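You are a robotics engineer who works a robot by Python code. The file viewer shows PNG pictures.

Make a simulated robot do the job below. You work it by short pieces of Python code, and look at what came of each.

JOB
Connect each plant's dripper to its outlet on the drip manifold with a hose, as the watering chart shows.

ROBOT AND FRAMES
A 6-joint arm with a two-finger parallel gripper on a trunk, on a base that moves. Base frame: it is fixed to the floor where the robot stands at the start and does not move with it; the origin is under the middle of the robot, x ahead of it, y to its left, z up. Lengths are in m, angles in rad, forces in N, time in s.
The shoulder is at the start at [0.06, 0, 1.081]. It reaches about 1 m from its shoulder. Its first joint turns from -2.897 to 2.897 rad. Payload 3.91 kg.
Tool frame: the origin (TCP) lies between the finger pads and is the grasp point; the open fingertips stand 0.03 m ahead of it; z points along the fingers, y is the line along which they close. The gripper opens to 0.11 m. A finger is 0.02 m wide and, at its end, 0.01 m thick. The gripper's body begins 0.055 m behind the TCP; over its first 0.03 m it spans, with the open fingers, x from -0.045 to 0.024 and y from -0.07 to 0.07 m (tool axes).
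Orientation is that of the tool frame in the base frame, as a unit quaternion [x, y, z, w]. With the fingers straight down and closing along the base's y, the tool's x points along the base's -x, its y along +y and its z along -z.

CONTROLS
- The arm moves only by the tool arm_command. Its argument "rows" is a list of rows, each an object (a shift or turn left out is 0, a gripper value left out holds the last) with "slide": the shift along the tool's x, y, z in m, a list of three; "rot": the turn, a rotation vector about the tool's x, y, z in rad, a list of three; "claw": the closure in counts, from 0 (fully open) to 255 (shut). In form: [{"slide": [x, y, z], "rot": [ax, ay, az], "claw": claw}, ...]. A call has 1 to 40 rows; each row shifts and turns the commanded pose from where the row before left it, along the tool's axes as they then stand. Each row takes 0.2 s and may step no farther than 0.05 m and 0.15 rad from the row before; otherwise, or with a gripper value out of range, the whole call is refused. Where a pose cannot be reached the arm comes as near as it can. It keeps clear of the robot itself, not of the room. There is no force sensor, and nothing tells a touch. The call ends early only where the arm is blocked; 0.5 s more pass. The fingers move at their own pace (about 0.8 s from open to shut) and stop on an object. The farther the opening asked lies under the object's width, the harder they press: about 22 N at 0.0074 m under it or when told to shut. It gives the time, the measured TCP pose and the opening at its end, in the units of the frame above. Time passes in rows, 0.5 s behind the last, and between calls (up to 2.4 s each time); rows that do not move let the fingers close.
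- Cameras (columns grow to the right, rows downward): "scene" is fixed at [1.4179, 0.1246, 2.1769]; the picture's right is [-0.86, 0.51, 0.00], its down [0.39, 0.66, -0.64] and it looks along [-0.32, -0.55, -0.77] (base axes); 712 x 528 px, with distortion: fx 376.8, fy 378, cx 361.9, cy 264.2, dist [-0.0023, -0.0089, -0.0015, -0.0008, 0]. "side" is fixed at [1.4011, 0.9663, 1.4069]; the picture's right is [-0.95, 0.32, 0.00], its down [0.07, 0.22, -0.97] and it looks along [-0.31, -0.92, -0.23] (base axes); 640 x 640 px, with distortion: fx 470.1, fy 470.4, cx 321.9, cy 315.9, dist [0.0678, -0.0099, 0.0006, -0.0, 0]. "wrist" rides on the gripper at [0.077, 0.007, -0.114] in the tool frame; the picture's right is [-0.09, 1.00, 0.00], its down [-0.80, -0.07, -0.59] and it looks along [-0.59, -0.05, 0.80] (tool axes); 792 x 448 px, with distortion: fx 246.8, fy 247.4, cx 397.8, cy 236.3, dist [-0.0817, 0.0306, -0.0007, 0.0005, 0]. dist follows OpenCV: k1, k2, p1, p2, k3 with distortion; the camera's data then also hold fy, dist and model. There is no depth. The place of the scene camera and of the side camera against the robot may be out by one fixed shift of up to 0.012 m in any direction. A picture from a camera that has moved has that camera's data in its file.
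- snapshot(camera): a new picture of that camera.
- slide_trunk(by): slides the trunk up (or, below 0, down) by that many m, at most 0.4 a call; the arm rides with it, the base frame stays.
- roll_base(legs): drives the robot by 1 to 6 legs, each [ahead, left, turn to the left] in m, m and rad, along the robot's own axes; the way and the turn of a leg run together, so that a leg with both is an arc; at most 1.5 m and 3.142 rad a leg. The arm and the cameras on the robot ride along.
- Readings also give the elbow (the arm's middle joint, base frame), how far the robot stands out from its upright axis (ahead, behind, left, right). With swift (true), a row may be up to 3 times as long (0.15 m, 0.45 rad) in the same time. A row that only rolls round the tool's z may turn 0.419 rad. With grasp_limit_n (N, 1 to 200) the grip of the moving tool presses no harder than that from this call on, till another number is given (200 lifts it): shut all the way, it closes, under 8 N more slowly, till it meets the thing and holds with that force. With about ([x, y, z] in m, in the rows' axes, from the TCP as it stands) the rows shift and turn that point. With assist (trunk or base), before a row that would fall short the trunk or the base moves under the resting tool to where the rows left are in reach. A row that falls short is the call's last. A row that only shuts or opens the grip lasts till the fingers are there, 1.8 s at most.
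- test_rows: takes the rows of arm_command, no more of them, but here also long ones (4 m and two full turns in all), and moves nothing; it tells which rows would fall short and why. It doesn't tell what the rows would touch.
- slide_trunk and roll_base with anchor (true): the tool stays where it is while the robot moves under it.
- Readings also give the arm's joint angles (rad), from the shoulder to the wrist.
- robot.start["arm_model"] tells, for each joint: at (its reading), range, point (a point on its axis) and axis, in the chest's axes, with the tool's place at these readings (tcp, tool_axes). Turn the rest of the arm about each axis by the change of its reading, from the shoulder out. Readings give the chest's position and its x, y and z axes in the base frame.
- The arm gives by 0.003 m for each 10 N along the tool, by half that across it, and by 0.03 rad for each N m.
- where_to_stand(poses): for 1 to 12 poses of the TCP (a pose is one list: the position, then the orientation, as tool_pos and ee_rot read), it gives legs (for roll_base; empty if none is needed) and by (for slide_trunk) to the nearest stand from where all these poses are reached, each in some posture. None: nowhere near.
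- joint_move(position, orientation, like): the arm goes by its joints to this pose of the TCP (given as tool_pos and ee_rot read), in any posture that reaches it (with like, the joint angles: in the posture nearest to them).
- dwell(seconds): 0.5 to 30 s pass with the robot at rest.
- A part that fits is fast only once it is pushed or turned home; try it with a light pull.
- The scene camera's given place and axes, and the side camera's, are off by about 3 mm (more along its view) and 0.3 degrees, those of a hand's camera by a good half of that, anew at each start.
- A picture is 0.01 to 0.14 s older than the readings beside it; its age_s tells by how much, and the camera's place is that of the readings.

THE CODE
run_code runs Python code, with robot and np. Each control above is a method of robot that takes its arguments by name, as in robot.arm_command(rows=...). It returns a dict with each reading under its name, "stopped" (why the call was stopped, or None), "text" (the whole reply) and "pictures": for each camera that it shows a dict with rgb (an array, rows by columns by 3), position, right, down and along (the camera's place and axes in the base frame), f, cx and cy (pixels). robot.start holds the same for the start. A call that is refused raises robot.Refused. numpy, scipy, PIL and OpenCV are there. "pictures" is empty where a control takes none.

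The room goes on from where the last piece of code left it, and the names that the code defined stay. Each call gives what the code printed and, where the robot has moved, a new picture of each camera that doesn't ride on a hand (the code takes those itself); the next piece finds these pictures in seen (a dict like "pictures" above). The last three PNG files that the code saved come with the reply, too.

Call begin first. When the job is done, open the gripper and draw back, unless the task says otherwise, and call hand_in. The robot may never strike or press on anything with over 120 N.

Request:
begin()

```text
The code runs in /workdir/runs/start0.
time_s: 0.0
tool_pos: [0.5012, 0.0831, 1.1606]
ee_rot: [0.0, 1.0, 0.0, -0.001]
finger_gap: 0.1102
joint angles: [-0.328, 0.363, 0.0, 1.45, 0.0, 1.328, 0.328]
elbow: [0.1603, 0.0349, 1.4999]
trunk travel left (down, up): [-0.496, 0.044]
robot x, y, heading: [-0.0004, -0.0028, -0.002]
stands out: [0.547, 0.28, 0.28, 0.28]
chest position: [0.0005, 0.0004, 1.0805]
chest axes: [[1.0, 0.0, -0.0008], [0.0, 1.0, -0.0003], [0.0008, 0.0003, 1.0]]
at 0 s; pictures: scene, side
```

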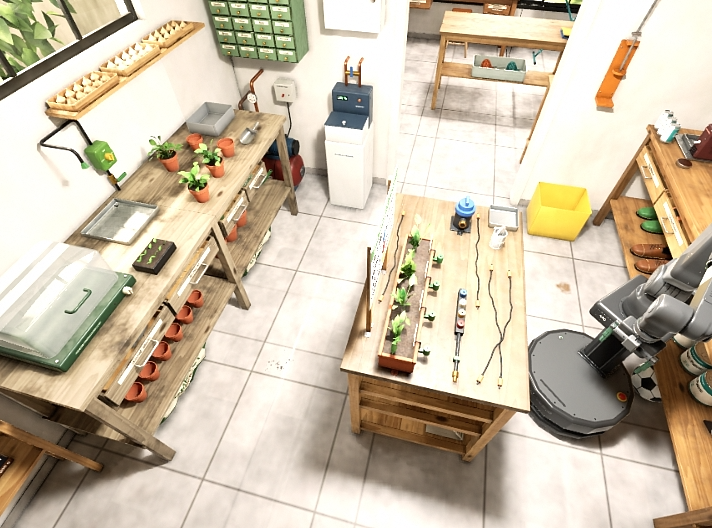

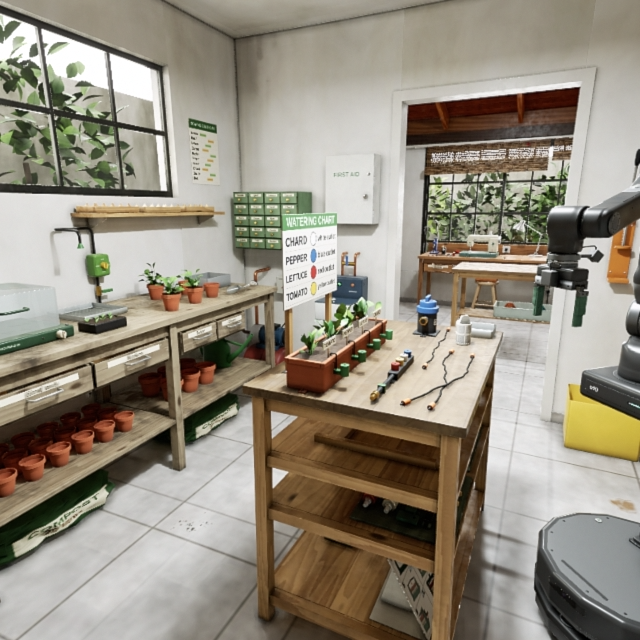

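```python
import numpy as np, cv2, json
from PIL import Image
print({k:v for k,v in robot.start.items() if k not in ('pictures',)})
for k,p in robot.start['pictures'].items():
    print(k,{a:b for a,b in p.items() if a!='rgb'})
def crop(img,box,s,name):
    im=Image.fromarray(img).crop(box); im=im.resize((int(im.width*s),int(im.height*s)),Image.BICUBIC); im.save(name)
crop(robot.start['pictures']['scene']['rgb'],(330,160,560,430),4,'a.png')
crop(robot.start['pictures']['side']['rgb'],(240,200,520,440),4,'b.png')
r=robot.snapshot(camera='wrist')
print(r['text'])
Image.fromarray(r['pictures']['wrist']['rgb']).save('c.png')
```

```text
{'stopped': None, 'text': 'time_s: 0.0\ntool_pos: [0.5012, 0.0831, 1.1606]\nee_rot: [0.0, 1.0, 0.0, -0.001]\nfinger_gap: 0.1102\njoint angles: [-0.328, 0.363, 0.0, 1.45, 0.0, 1.328, 0.328]\nelbow: [0.1603, 0.0349, 1.4999]\ntrunk travel left (down, up): [-0.496, 0.044]\nrobot x, y, heading: [-0.0004, -0.0028, -0.002]\nstands out: [0.547, 0.28, 0.28, 0.28]\nchest position: [0.0005, 0.0004, 1.0805]\nchest axes: [[1.0, 0.0, -0.0008], [0.0, 1.0, -0.0003], [0.0008, 0.0003, 1.0]]', 'time_s': 0.0, 'tool_pos': [0.5012, 0.0831, 1.1606], 'ee_rot': [0.0, 1.0, 0.0, -0.001], 'finger_gap': 0.1102, 'joint angles': [-0.328, 0.363, 0.0, 1.45, 0.0, 1.328, 0.328], 'elbow': [0.1603, 0.0349, 1.4999], 'trunk travel left (down, up)': [-0.496, 0.044], 'robot x, y, heading': [-0.0004, -0.0028, -0.002], 'stands out': [0.547, 0.28, 0.28, 0.28], 'chest position': [0.0005, 0.0004, 1.0805], 'chest axes': [[1.0, 0.0, -0.0008], [0.0, 1.0, -0.0003], [0.0008, 0.0003, 1.0]], 'arm_model': {'at': [-0.32882, 0.36216, 0.0, 1.45037, 0.0, 1.32907, 0.32882], 'range': [[-2.86234, 2.86234], [-1.46608, 2.05949], [0.0, 0.0], [0.03491, 2.6529], [-2.86234, 2.86234], [-2.00713, 2.00713], [-3.00197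, 3.00197]], 'point': [[0.0593, -0.0003, -0.1798], [0.0592, -0.0003, 0.0002], [0.1024, 0.0144, 0.1208], [0.1588, 0.0336, 0.4201], [0.2534, 0.0659, 0.344], [0.4994, 0.0811, 0.2856], [0.4995, 0.0811, 0.2156]], 'axis': [[0.0008, 0.0003, -1.0], [-0.323, 0.9464, 0.0001], [0.0, 0.0, 0.0], [-0.323, 0.9464, 0.0001], [0.919, 0.3137, -0.2387], [-0.323, 0.9464, 0.0], [0.0007, 0.0003, -1.0]], 'slides': [False, False, False, False, False, False, False], 'tcp': [0.4996, 0.0811, 0.0806], 'tool_axes': [[-1.0, -0.0001, -0.0007], [-0.0001, 1.0, 0.0003], [0.0007, 0.0003, -1.0]]}}
scene {'position': array([1.4179, 0.1246, 2.1769]), 'right': array([-0.8618,  0.5072,  0.    ]), 'down': array([ 0.3902,  0.663 , -0.6389]), 'along': array([-0.324 , -0.5506, -0.7693]), 'f': 376.8, 'cx': 361.9, 'cy': 264.2, 'fy': 378.0, 'dist': array([-0.0023, -0.0089, -0.0015, -0.0008,  0.    ]), 'model': 'radial', 'age_s': 0.076}
wrist {'position': array([0.4251, 0.0885, 1.2755]), 'right': array([ 0.0874,  0.9961, -0.001 ]), 'down': array([ 0.8019, -0.0698,  0.5933]), 'along': array([ 0.591 , -0.0528, -0.8049]), 'f': 246.8, 'cx': 397.8, 'cy': 236.3, 'fy': 247.4, 'dist': array([-0.0817,  0.0306, -0.0007,  0.0005,  0.    ]), 'model': 'radial', 'age_s': 0.039}
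side {'position': array([1.4011, 0.9663, 1.4069]), 'right': array([-0.9469,  0.3216,  0.    ]), 'down': array([ 0.0744,  0.219 , -0.9729]), 'along': array([-0.3129, -0.9212, -0.2312]), 'f': 470.1, 'cx': 321.9, 'cy': 315.9, 'fy': 470.4, 'dist': array([ 0.0678, -0.0099,  0.0006, -0.    ,  0.    ]), 'model': 'radial', 'age_s': 0.055}
taken
at 0 s; pictures: a.png, b.png, c.png
```

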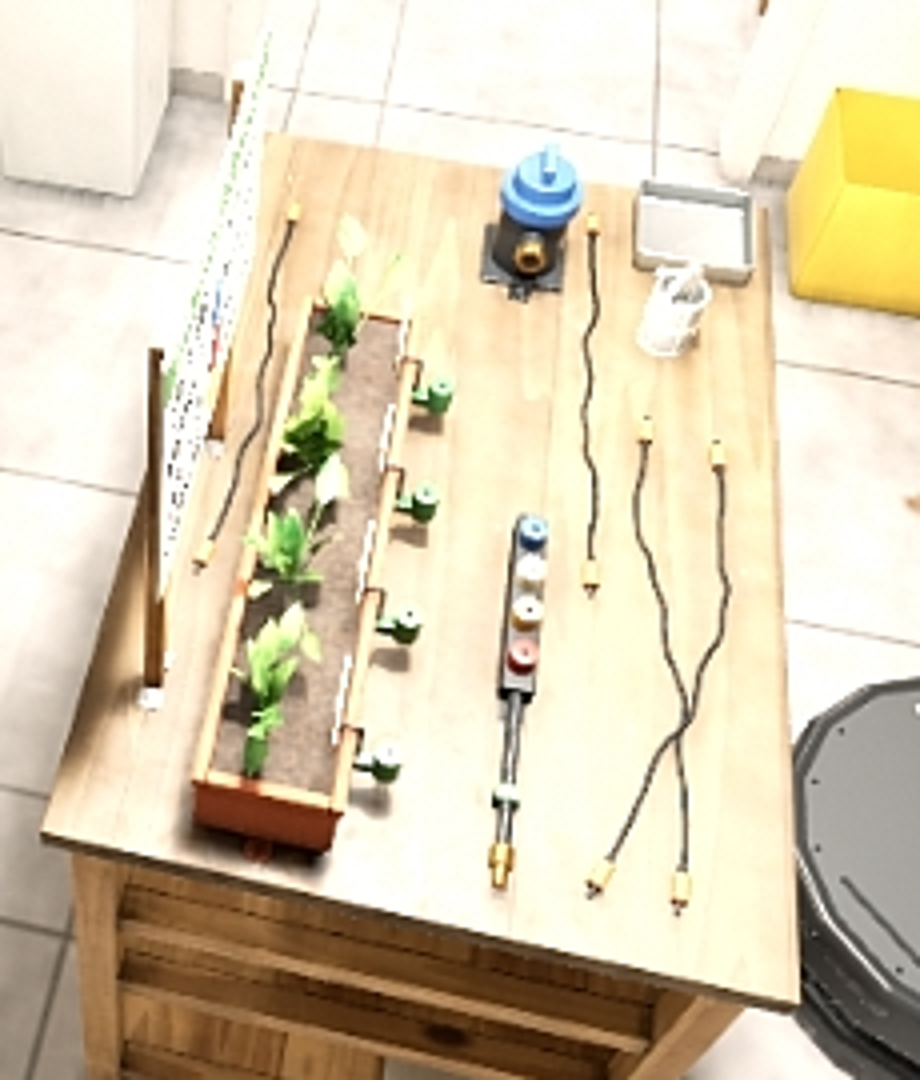

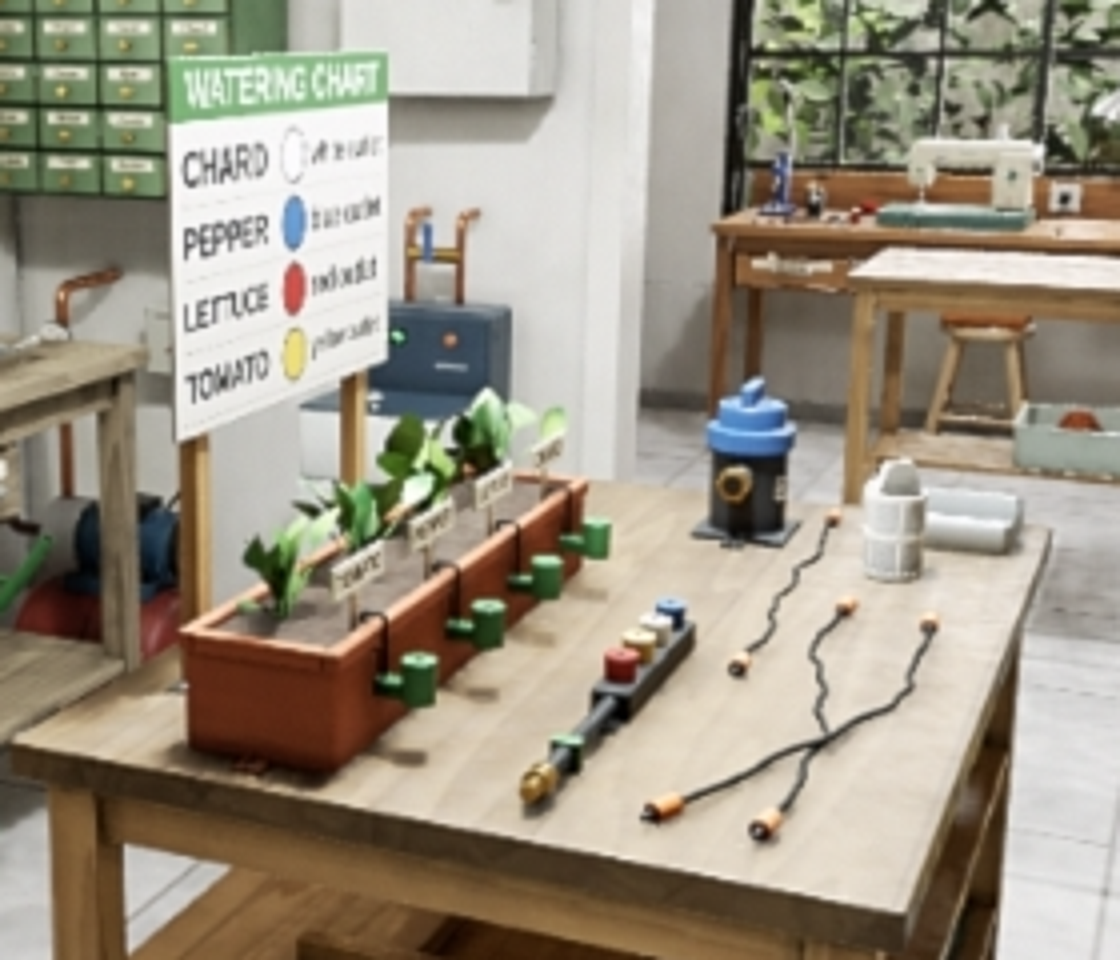

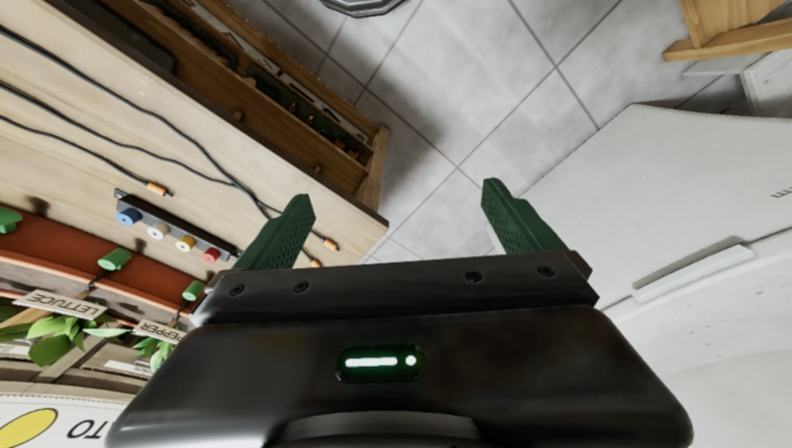

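```python
from scipy.spatial.transform import Rotation as Rot
def K(p): return np.array([[p['f'],0,p['cx']],[0,p['fy'],p['cy']],[0,0,1.]])
def Rc(p): return np.array([p['right'],p['down'],p['along']],float)
def ray(p,u,v):
    n=cv2.undistortPointsIter(np.array([[[u,v]]],float),K(p),np.array(p['dist'],float),None,None,(cv2.TERM_CRITERIA_COUNT|cv2.TERM_CRITERIA_EPS,100,1e-9))[0,0]
    d=Rc(p).T@np.array([n[0],n[1],1]); return np.array(p['position'],float),d/np.linalg.norm(d)
def proj(p,X):
    X=np.atleast_2d(np.array(X,float)); c=(X-np.array(p['position']))@Rc(p).T
    return cv2.projectPoints(c,np.zeros(3),np.zeros(3),K(p),np.array(p['dist'],float))[0][:,0]
def tri(obs):
    A=np.zeros((3,3));b=np.zeros(3);rs=[]
    for p,u,v in obs:
        o,d=ray(p,u,v);M=np.eye(3)-np.outer(d,d);A+=M;b+=M@o;rs.append((o,d))
    X=np.linalg.solve(A,b)
    return X,[float(np.linalg.norm(np.cross(X-o,d))) for o,d in rs]
def onz(p,u,v,z):
    o,d=ray(p,u,v);return o+d*(z-o[2])/d[2]
S0=robot.start['pictures']['scene'];D0=robot.start['pictures']['side']
np.set_printoptions(precision=4,suppress=True,linewidth=150)
def sd(a,b):
    return tri([(S0,330+a[0]/4-.5,160+a[1]/4-.5),(D0,240+b[0]/4-.5,200+b[1]/4-.5)])
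pts={'c1':((42,835),(15,742)),'c2':((797,1003),(905,915)),'c3':((765,208),(1052,530)),
'red':((523,652),(621,652)),'yel':((527,607),(639,634)),'wh':((530,567),(656,617)),'blue':((533,528),(671,602)),
'd_tom':((387,757),(420,657)),'d_pep':((406,617),(489,603)),'d_let':((425,495),(547,559)),'d_cha':((441,387),(597,521)),
'hA1':((600,877),(664,807)),'hA2':((717,455),(929,622)),'hB1':((681,889),(766,823)),'hB2':((645,430),(846,605)),'hC1':((590,574),(740,663)),'hC2':((593,225),(833,518)),
'pl1':((194,778),(180,632)),'pl2':((338,812),(338,660)),'pl3':((412,322),(587,483)),'filt':((550,150),(753,380)),'chart1':((165,385),(168,58))}
P={}
for k,(a,b) in pts.items():
    P[k],e=sd(a,b);print(k,P[k],np.round(e,4))
```

```text
c1 [ 1.1861 -0.4318  0.853 ] [0.0012 0.0012]
c2 [0.6966 0.0358 0.8516] [0.0025 0.0025]
c3 [-0.0269 -0.7136  0.8478] [0.004 0.004]
red [ 0.7045 -0.3382  0.9051] [0.0028 0.0028]
yel [ 0.6676 -0.3765  0.9046] [0.003 0.003]
wh [ 0.6334 -0.4117  0.9049] [0.0024 0.0024]
blue [ 0.5988 -0.4481  0.9042] [0.0025 0.0025]
d_tom [ 0.895  -0.3058  0.9319] [0.001 0.001]
d_pep [ 0.7896 -0.4164  0.9312] [0.0009 0.0009]
d_let [ 0.684  -0.5253  0.9301] [0.0021 0.0021]
d_cha [ 0.5785 -0.6344  0.9292] [0.0026 0.0026]
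hA1 [ 0.7738 -0.1355  0.864 ] [0.0031 0.0031]
hA2 [ 0.3319 -0.4404  0.8616] [0.0043 0.0043]
hB1 [ 0.7191 -0.0899  0.8639] [0.0037 0.0037]
hB2 [ 0.3759 -0.5078  0.8618] [0.0039 0.0039]
hC1 [ 0.5601 -0.3911  0.8625] [0.0035 0.0035]
hC2 [ 0.2009 -0.7935  0.861 ] [0.0052 0.0052]
pl1 [ 1.0647 -0.3698  0.9506] [0.0035 0.0035]
pl2 [ 0.9699 -0.2801  0.9464] [0.0013 0.0013]
pl3 [ 0.5526 -0.7179  0.9444] [0.0013 0.0013]
filt [ 0.3081 -0.8022  1.0233] [0.0042 0.0042]
chart1 [ 1.0448 -0.4619  1.3768] [0.0009 0.0009]
at 0 s; pictures: none, as the robot has not moved
```

```python
TH=np.arctan2(-0.6947,0.7193)
RT=Rot.from_euler('z',TH).as_matrix()   # table frame (w,u,z) -> base
def T2B(p): return RT@np.array(p,float)
def B2T(p): return RT.T@np.array(p,float)
def camT(p):
    q=dict(p)
    for k in('position','right','down','along'): q[k]=B2T(p[k])
    return q
last=robot.start
def upd(r):
    global last
    if 'tool_pos' in r: last=r
    if r.get('stopped'): print('STOPPED',r['stopped'])
    return r
def pose(r=None):
    r=r or last
    return B2T(r['tool_pos']),RT.T@Rot.from_quat(r['ee_rot']).as_matrix()
def status():
    p,R=pose();x,y,h=last['robot x, y, heading']
    print('t',last['time_s'],'p',p,'x',R[:,0],'y',R[:,1],'z',R[:,2],'gap',last['finger_gap'],'q',last['joint angles'],'base',B2T([x,y,0])[:2],round(h-TH,3),'chest z',last['chest position'][2])
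def snap(cam='wrist'):
    r=robot.snapshot(camera=cam);return camT(r['pictures'][cam])
for k in P: print(k,B2T(P[k]))
r=upd(robot.roll_base(legs=[[0,0,float(TH)]]));print(r['text']);status()
W=snap();Image.fromarray(W['rgb']).resize((1584,896),Image.BICUBIC).save('a.png')
```

```text
c1 [1.1532 0.5134 0.853 ]
c2 [0.4762 0.5097 0.8516]
c3 [ 0.4764 -0.532   0.8478]
red [0.7417 0.2461 0.9051]
yel [0.7418 0.193  0.9046]
wh [0.7416 0.1439 0.9049]
blue [0.742  0.0937 0.9042]
d_tom [0.8562 0.4018 0.9319]
d_pep [0.8573 0.249  0.9312]
d_let [0.8569 0.0973 0.9301]
d_cha [ 0.8568 -0.0544  0.9292]
hA1 [0.6507 0.4401 0.864 ]
hA2 [ 0.5447 -0.0862  0.8616]
hB1 [0.5797 0.4348 0.8639]
hB2 [ 0.6232 -0.1042  0.8618]
hC1 [0.6746 0.1078 0.8625]
hC2 [ 0.6957 -0.4312  0.861 ]
pl1 [1.0227 0.4737 0.9506]
pl2 [0.8922 0.4723 0.9464]
pl3 [ 0.8962 -0.1325  0.9444]
filt [ 0.7789 -0.363   1.0233]
chart1 [1.0724 0.3936 1.3768]
time_s: 2.5
tool_pos: [0.4172, -0.2899, 1.1607]
ee_rot: [0.375, 0.927, 0.001, -0.001]
finger_gap: 0.1102
joint angles: [-0.328, 0.361, 0.0, 1.45, 0.0, 1.33, 0.328]
elbow: [0.14, -0.088, 1.5031]
trunk travel left (down, up): [-0.496, 0.044]
robot x, y, heading: [-0.0008, 0.0022, -0.765]
stands out: [0.547, 0.28, 0.28, 0.28]
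chest position: [0.0006, 0.0001, 1.0811]
chest axes: [[0.7189, -0.6952, -0.0007], [0.6952, 0.7189, -0.0004], [0.0008, -0.0003, 1.0]]
t 2.5 p [0.5015 0.0813 1.1607] x [-1.      0.0008  0.0026] y [0.0008 1.     0.0011] z [-0.0026  0.0011 -1.    ] gap 0.1102 q [-0.328, 0.361, 0.0, 1.45, 0.0, 1.33, 0.328] base [-0.0021  0.001 ] 0.003 chest z 1.0811
at 2 s; pictures: scene, side, a.png
```

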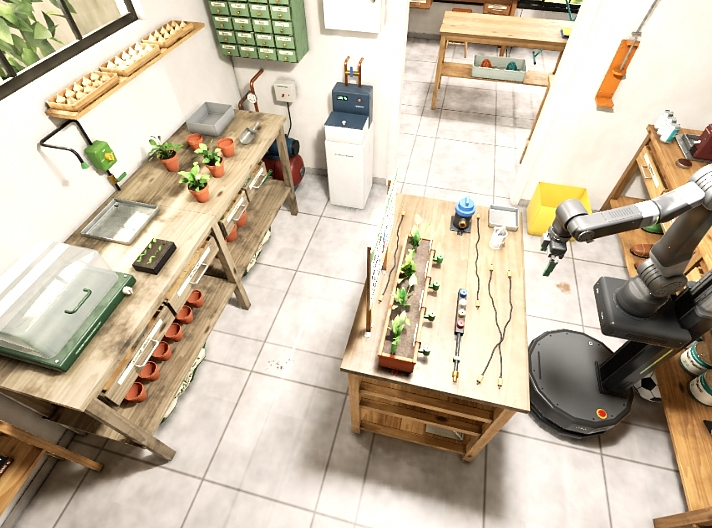

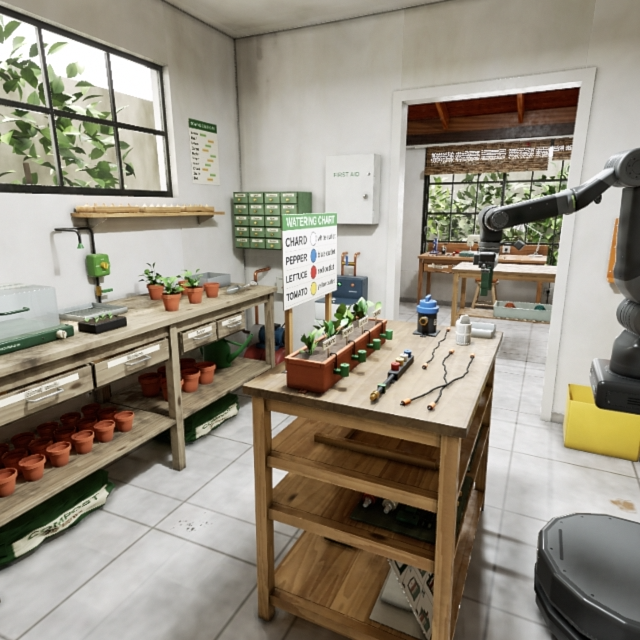

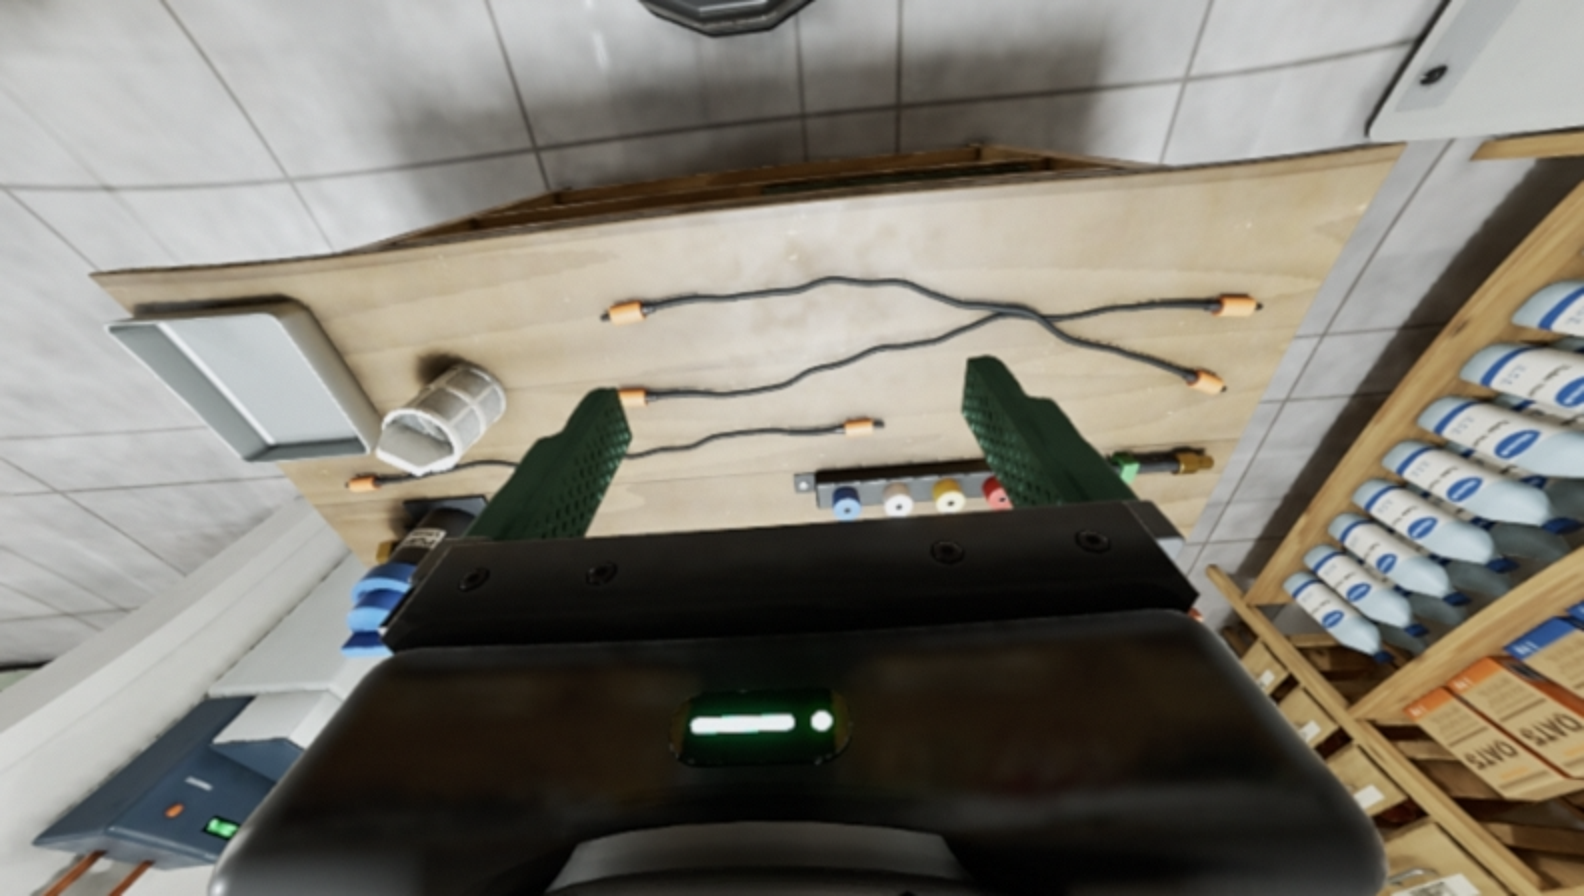

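```python
from scipy.optimize import least_squares
AM=robot.start['arm_model']
q_at=np.array(AM['at']);J_pt=np.array(AM['point']);J_ax=np.array(AM['axis']);J_rng=np.array(AM['range'])
tcp0=np.array(AM['tcp']);tax0=Rot.from_matrix(np.array(AM['tool_axes']).T).as_matrix()
ACT=[0,1,3,4,5,6]
def fk_chest(q,full=False):
    R=np.eye(3);t=np.zeros(3);pts=[]
    for i in range(7):
        pts.append(R@J_pt[i]+t)
        if i==2: continue
        a=J_ax[i]/np.linalg.norm(J_ax[i])
        Ri=Rot.from_rotvec(a*(q[i]-q_at[i])).as_matrix()
        t=t+R@(J_pt[i]-Ri@J_pt[i]);R=R@Ri
    if full: return R@tcp0+t,R@tax0,np.array(pts)
    return R@tcp0+t,R@tax0
def chest():
    return B2T(last['chest position']),RT.T@np.array(last['chest axes']).T
def fk(q,ch=None):
    c,C=ch or chest();p,R,pts=fk_chest(q,True);return c+C@p,C@R,pts@C.T+c
print(fk(last['joint angles']),pose())
def ik(p,R,q0=None,ch=None):
    c,C=ch or chest();pc=C.T@(np.array(p)-c);Rc_=C.T@R
    q0=np.array(last['joint angles'] if q0 is None else q0,float)
    def f(x):
        q=np.zeros(7);q[ACT]=x;a,B=fk_chest(q)
        return np.r_[a-pc,0.3*Rot.from_matrix(B@Rc_.T).as_rotvec()]
    lo=J_rng[ACT,0];hi=J_rng[ACT,1]
    s=least_squares(f,np.clip(q0[ACT],lo+1e-4,hi-1e-4),bounds=(lo,hi),xtol=1e-6,ftol=1e-6,max_nfev=60)
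    q=np.zeros(7);q[ACT]=s.x;return q,float(np.linalg.norm(s.fun))
def mkrows(p0,R0,wps,step=0.04,astep=0.13):
    rows=[];p=p0.copy();R=R0.copy()
    for wp in wps:
        p1,R1=np.array(wp[0],float),wp[1]
        st=wp[2] if len(wp)>2 else step
        rv=Rot.from_matrix(R.T@R1).as_rotvec()
        n=max(1,int(np.ceil(max(np.linalg.norm(p1-p)/st,np.linalg.norm(rv)/astep)-1e-9)))
        dp=(p1-p)/n;dR=Rot.from_rotvec(rv/n).as_matrix()
        for i in range(n):
            rows.append({'slide':[float(v) for v in R.T@dp],'rot':[float(v) for v in rv/n]})
            R=R@dR;p=p+dp
    return rows
def run(rows,**kw):
    for i in range(0,len(rows),40):
        r=upd(robot.arm_command(rows=rows[i:i+40],**kw))
        if r.get('stopped'): print(r['text']);return False
    return True
def go(p,R=None,step=0.04,astep=0.13,**kw):
    p0,R0=pose()
    if R is None:R=R0
    ok=run(mkrows(p0,R0,[(p,R)],step,astep),**kw)
    p1,R1=pose();print('  go err',p1-np.array(p),np.round(Rot.from_matrix(R1@R.T).as_rotvec(),4));return ok
def Rz(a): return Rot.from_euler('z',a).as_matrix()
def Ry(a): return Rot.from_euler('y',a).as_matrix()
def Rx(a): return Rot.from_euler('x',a).as_matrix()
RD=np.diag([-1.,1,-1])
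def ori(yaw,tilt):
    # fingers lean by tilt (deg) from straight down toward heading yaw (deg); camera on the rear side (-heading)
    return Rz(np.radians(yaw))@Ry(-np.radians(tilt))@RD
print(ori(0,30))
def show(W,name='a.png',s=2,box=None):
    im=Image.fromarray(W['rgb'])
    if box: im=im.crop(box)
    im.resize((int(im.width*s),int(im.height*s)),Image.BICUBIC).save(name)
go([0.70,0.15,1.05],ori(0,0));status()
W1=snap();show(W1)
```

```text
(array([0.5   , 0.0809, 1.162 ]), array([[-1.0001,  0.0005,  0.0005],
       [ 0.0005,  1.0001,  0.0002],
       [-0.0006,  0.0001, -1.    ]]), array([[0.0595, 0.0001, 0.9013],
       [0.0596, 0.0002, 1.0813],
       [0.1028, 0.0148, 1.2019],
       [0.1591, 0.0339, 1.5012],
       [0.2538, 0.0661, 1.4252],
       [0.4999, 0.0809, 1.367 ],
       [0.5   , 0.0809, 1.297 ]])) (array([0.5015, 0.0813, 1.1607]), array([[-1.    ,  0.0008, -0.0026],
       [ 0.0008,  1.    ,  0.0011],
       [ 0.0026,  0.0011, -1.    ]]))
[[-0.866  0.     0.5  ]
 [ 0.     1.     0.   ]
 [-0.5    0.    -0.866]]
  go err [0.0002 0.0005 0.003 ] [-0.0007  0.0019 -0.0008]
t 4.8 p [0.7002 0.1505 1.053 ] x [-1.      0.0008  0.0019] y [ 0.0008  1.     -0.0008] z [-0.0019 -0.0007 -1.    ] gap 0.1102 q [-0.33, 0.915, 0.0, 0.869, 0.0, 1.36, 0.33] base [-0.002   0.0011] 0.003 chest z 1.0808
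at 5 s; pictures: scene, side, a.png
```

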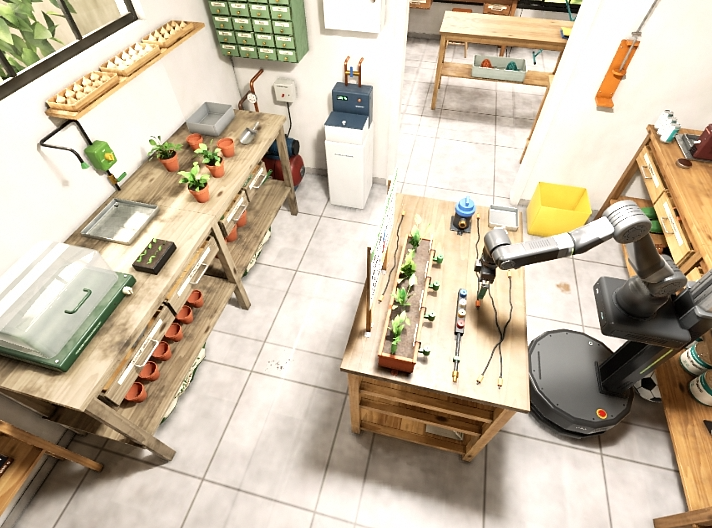

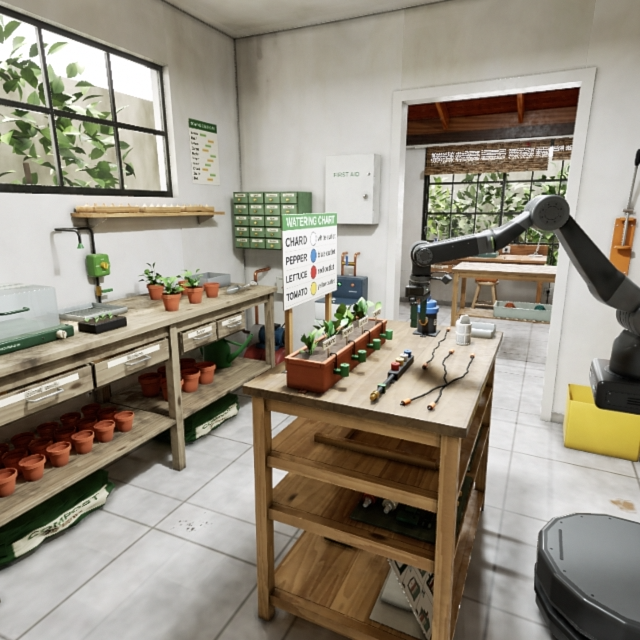

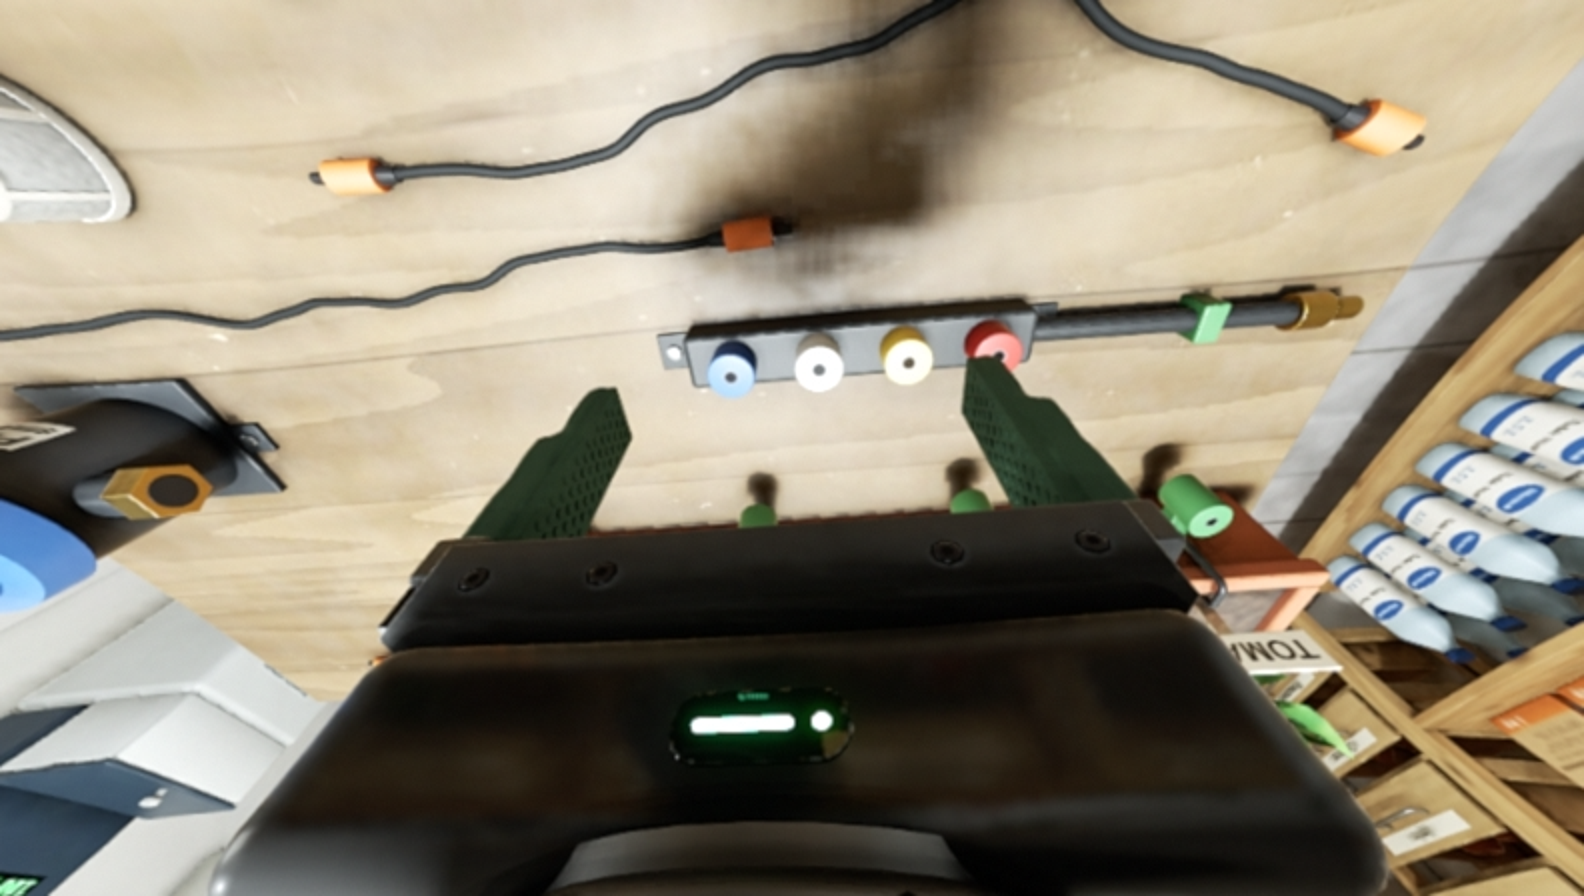

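```python
go([0.74,0.17,1.07],ori(0,40));status()
W2=snap();show(W2,'a.png')
go([0.70,0.17,1.15],ori(0,80));status()
W3=snap();Image.fromarray(W3['rgb'][::-1,::-1]).resize((1584,896),Image.BICUBIC).save('b.png')
```

```text
go err [-0.0007  0.001  -0.0026] [-0.0006  0.0033  0.0052]
t 6.5 p [0.7393 0.171  1.0674] x [-0.7682 -0.0044 -0.6402] y [-0.0052  1.     -0.0005] z [ 0.6402  0.0029 -0.7682] gap 0.1102 q [-0.394, 0.78, 0.0, 1.33, -0.604, 0.442, 0.862] base [-0.002   0.0011] 0.003 chest z 1.0808
  go err [-0.0008 -0.0018 -0.0012] [-0.0028 -0.006  -0.0046]
t 8.3 p [0.6992 0.1682 1.1488] x [-0.1678 -0.002  -0.9858] y [ 0.0046  1.     -0.0028] z [ 0.9858 -0.005  -0.1678] gap 0.1102 q [-0.243, 0.654, 0.0, 1.691, -2.728, 0.644, 2.843] base [-0.002   0.0011] 0.003 chest z 1.0806
at 8 s; pictures: scene, side, a.png, b.png
```

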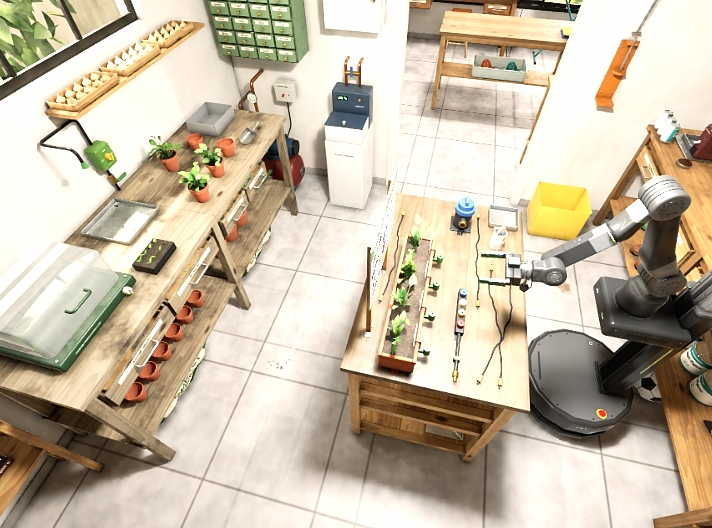

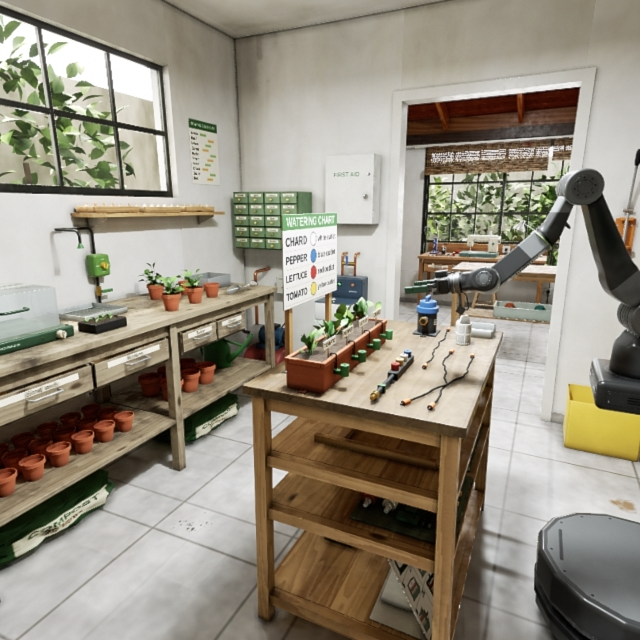

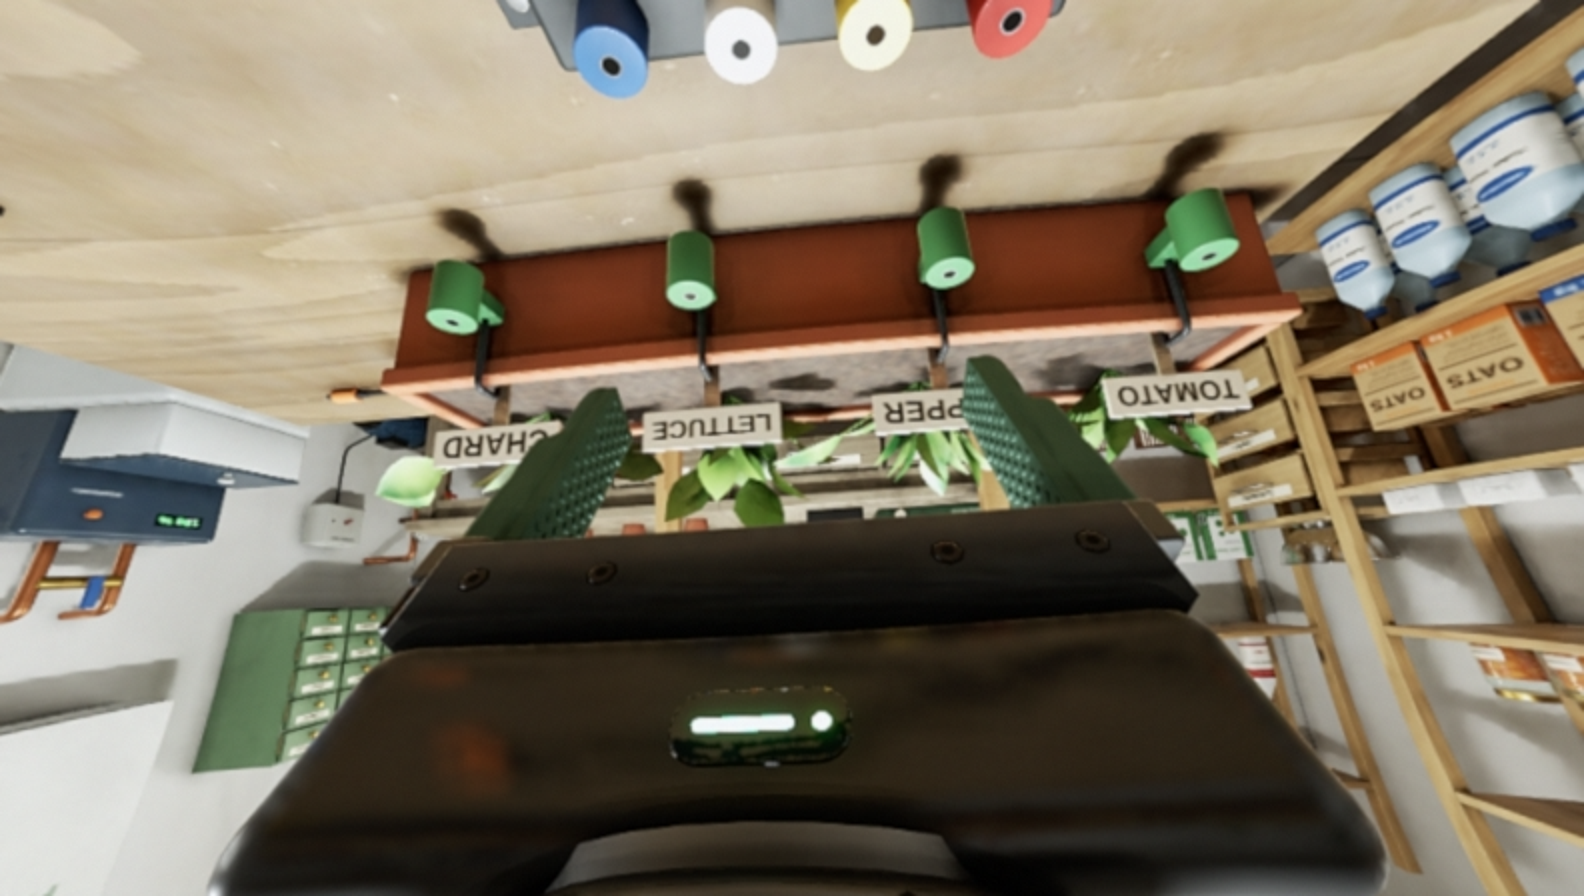

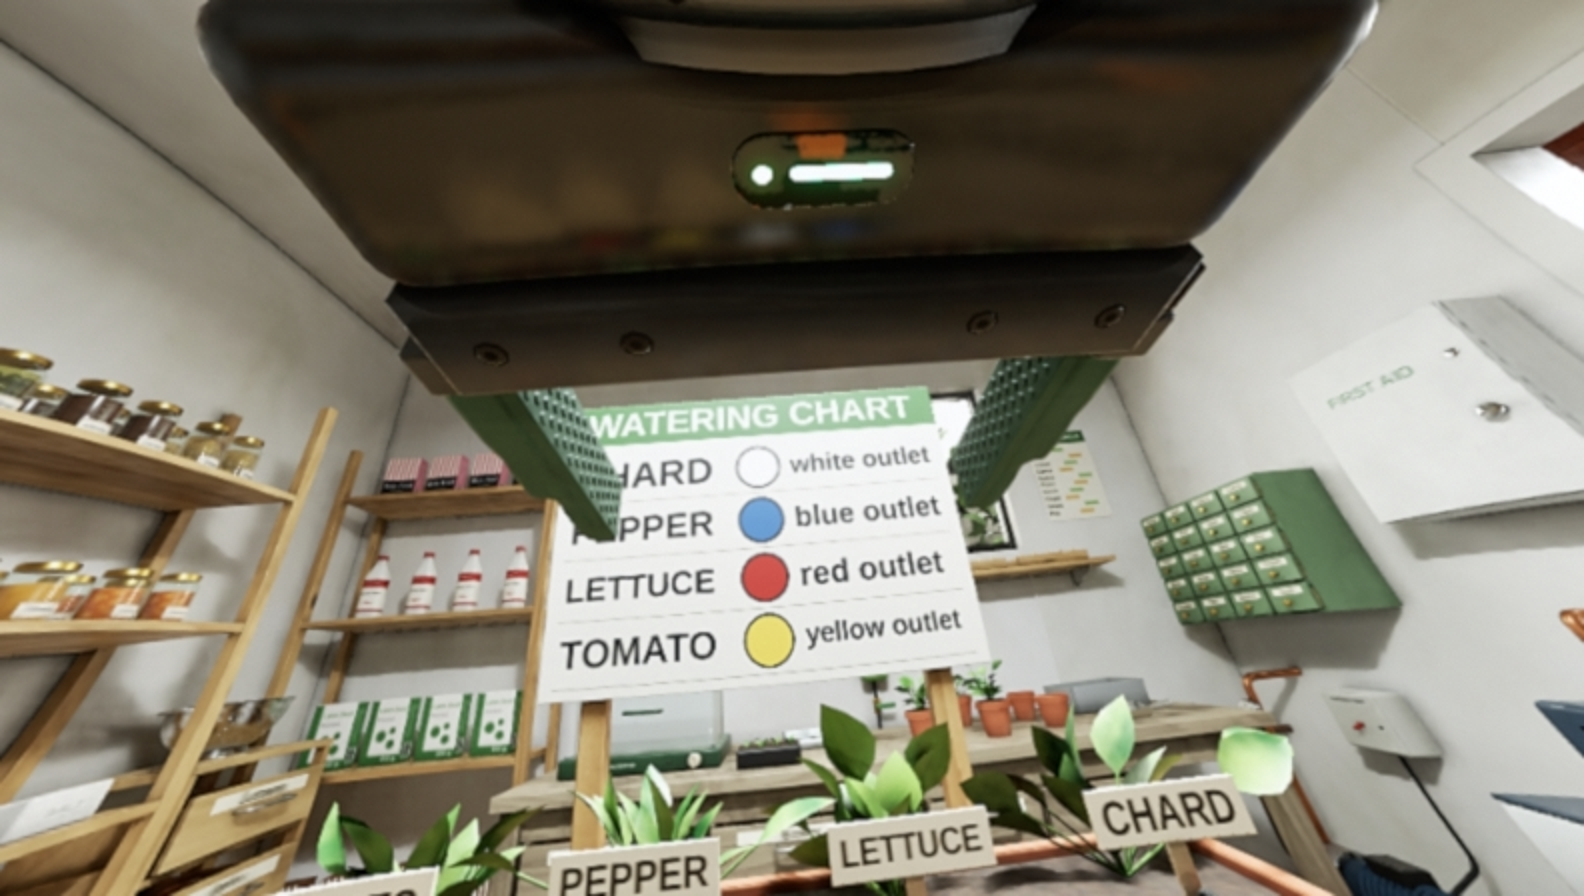

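```python
go([0.74,0.17,1.07],ori(0,40));status()
V=[W1,W2]
def views(lst):
    out=[]
    for p,R in lst:
        go(p,R);robot.dwell(seconds=0.5);out.append(snap())
    return out
V+=views([([0.76,0.17,1.00],ori(0,25)),([0.68,0.11,0.94],ori(0,10))])
status()
show(V[2],'a.png');show(V[3],'b.png')
```

```text
go err [-0.      0.0014  0.0015] [ 0.0051 -0.002   0.0017]
t 10.2 p [0.74   0.1714 1.0715] x [-0.7648  0.002  -0.6443] y [-0.0017  1.      0.0051] z [ 0.6443  0.005  -0.7648] gap 0.1102 q [-0.396, 0.775, 0.0, 1.323, -0.597, 0.45, 0.86] base [-0.002   0.0011] 0.003 chest z 1.0806
  go err [-0.0005 -0.0001  0.0029] [-0.      0.006   0.0001]
  go err [-0.0022 -0.0014 -0.0043] [ 0.0008 -0.0043  0.0026]
t 12.9 p [0.6778 0.1086 0.9357] x [-0.984  -0.0024 -0.1779] y [-0.0026  1.      0.0008] z [ 0.1779  0.0012 -0.984 ] gap 0.1102 q [-0.295, 0.929, 0.0, 1.241, -0.07, 0.799, 0.337] base [-0.002   0.0011] 0.003 chest z 1.0814
at 13 s; pictures: scene, side, a.png, b.png
```

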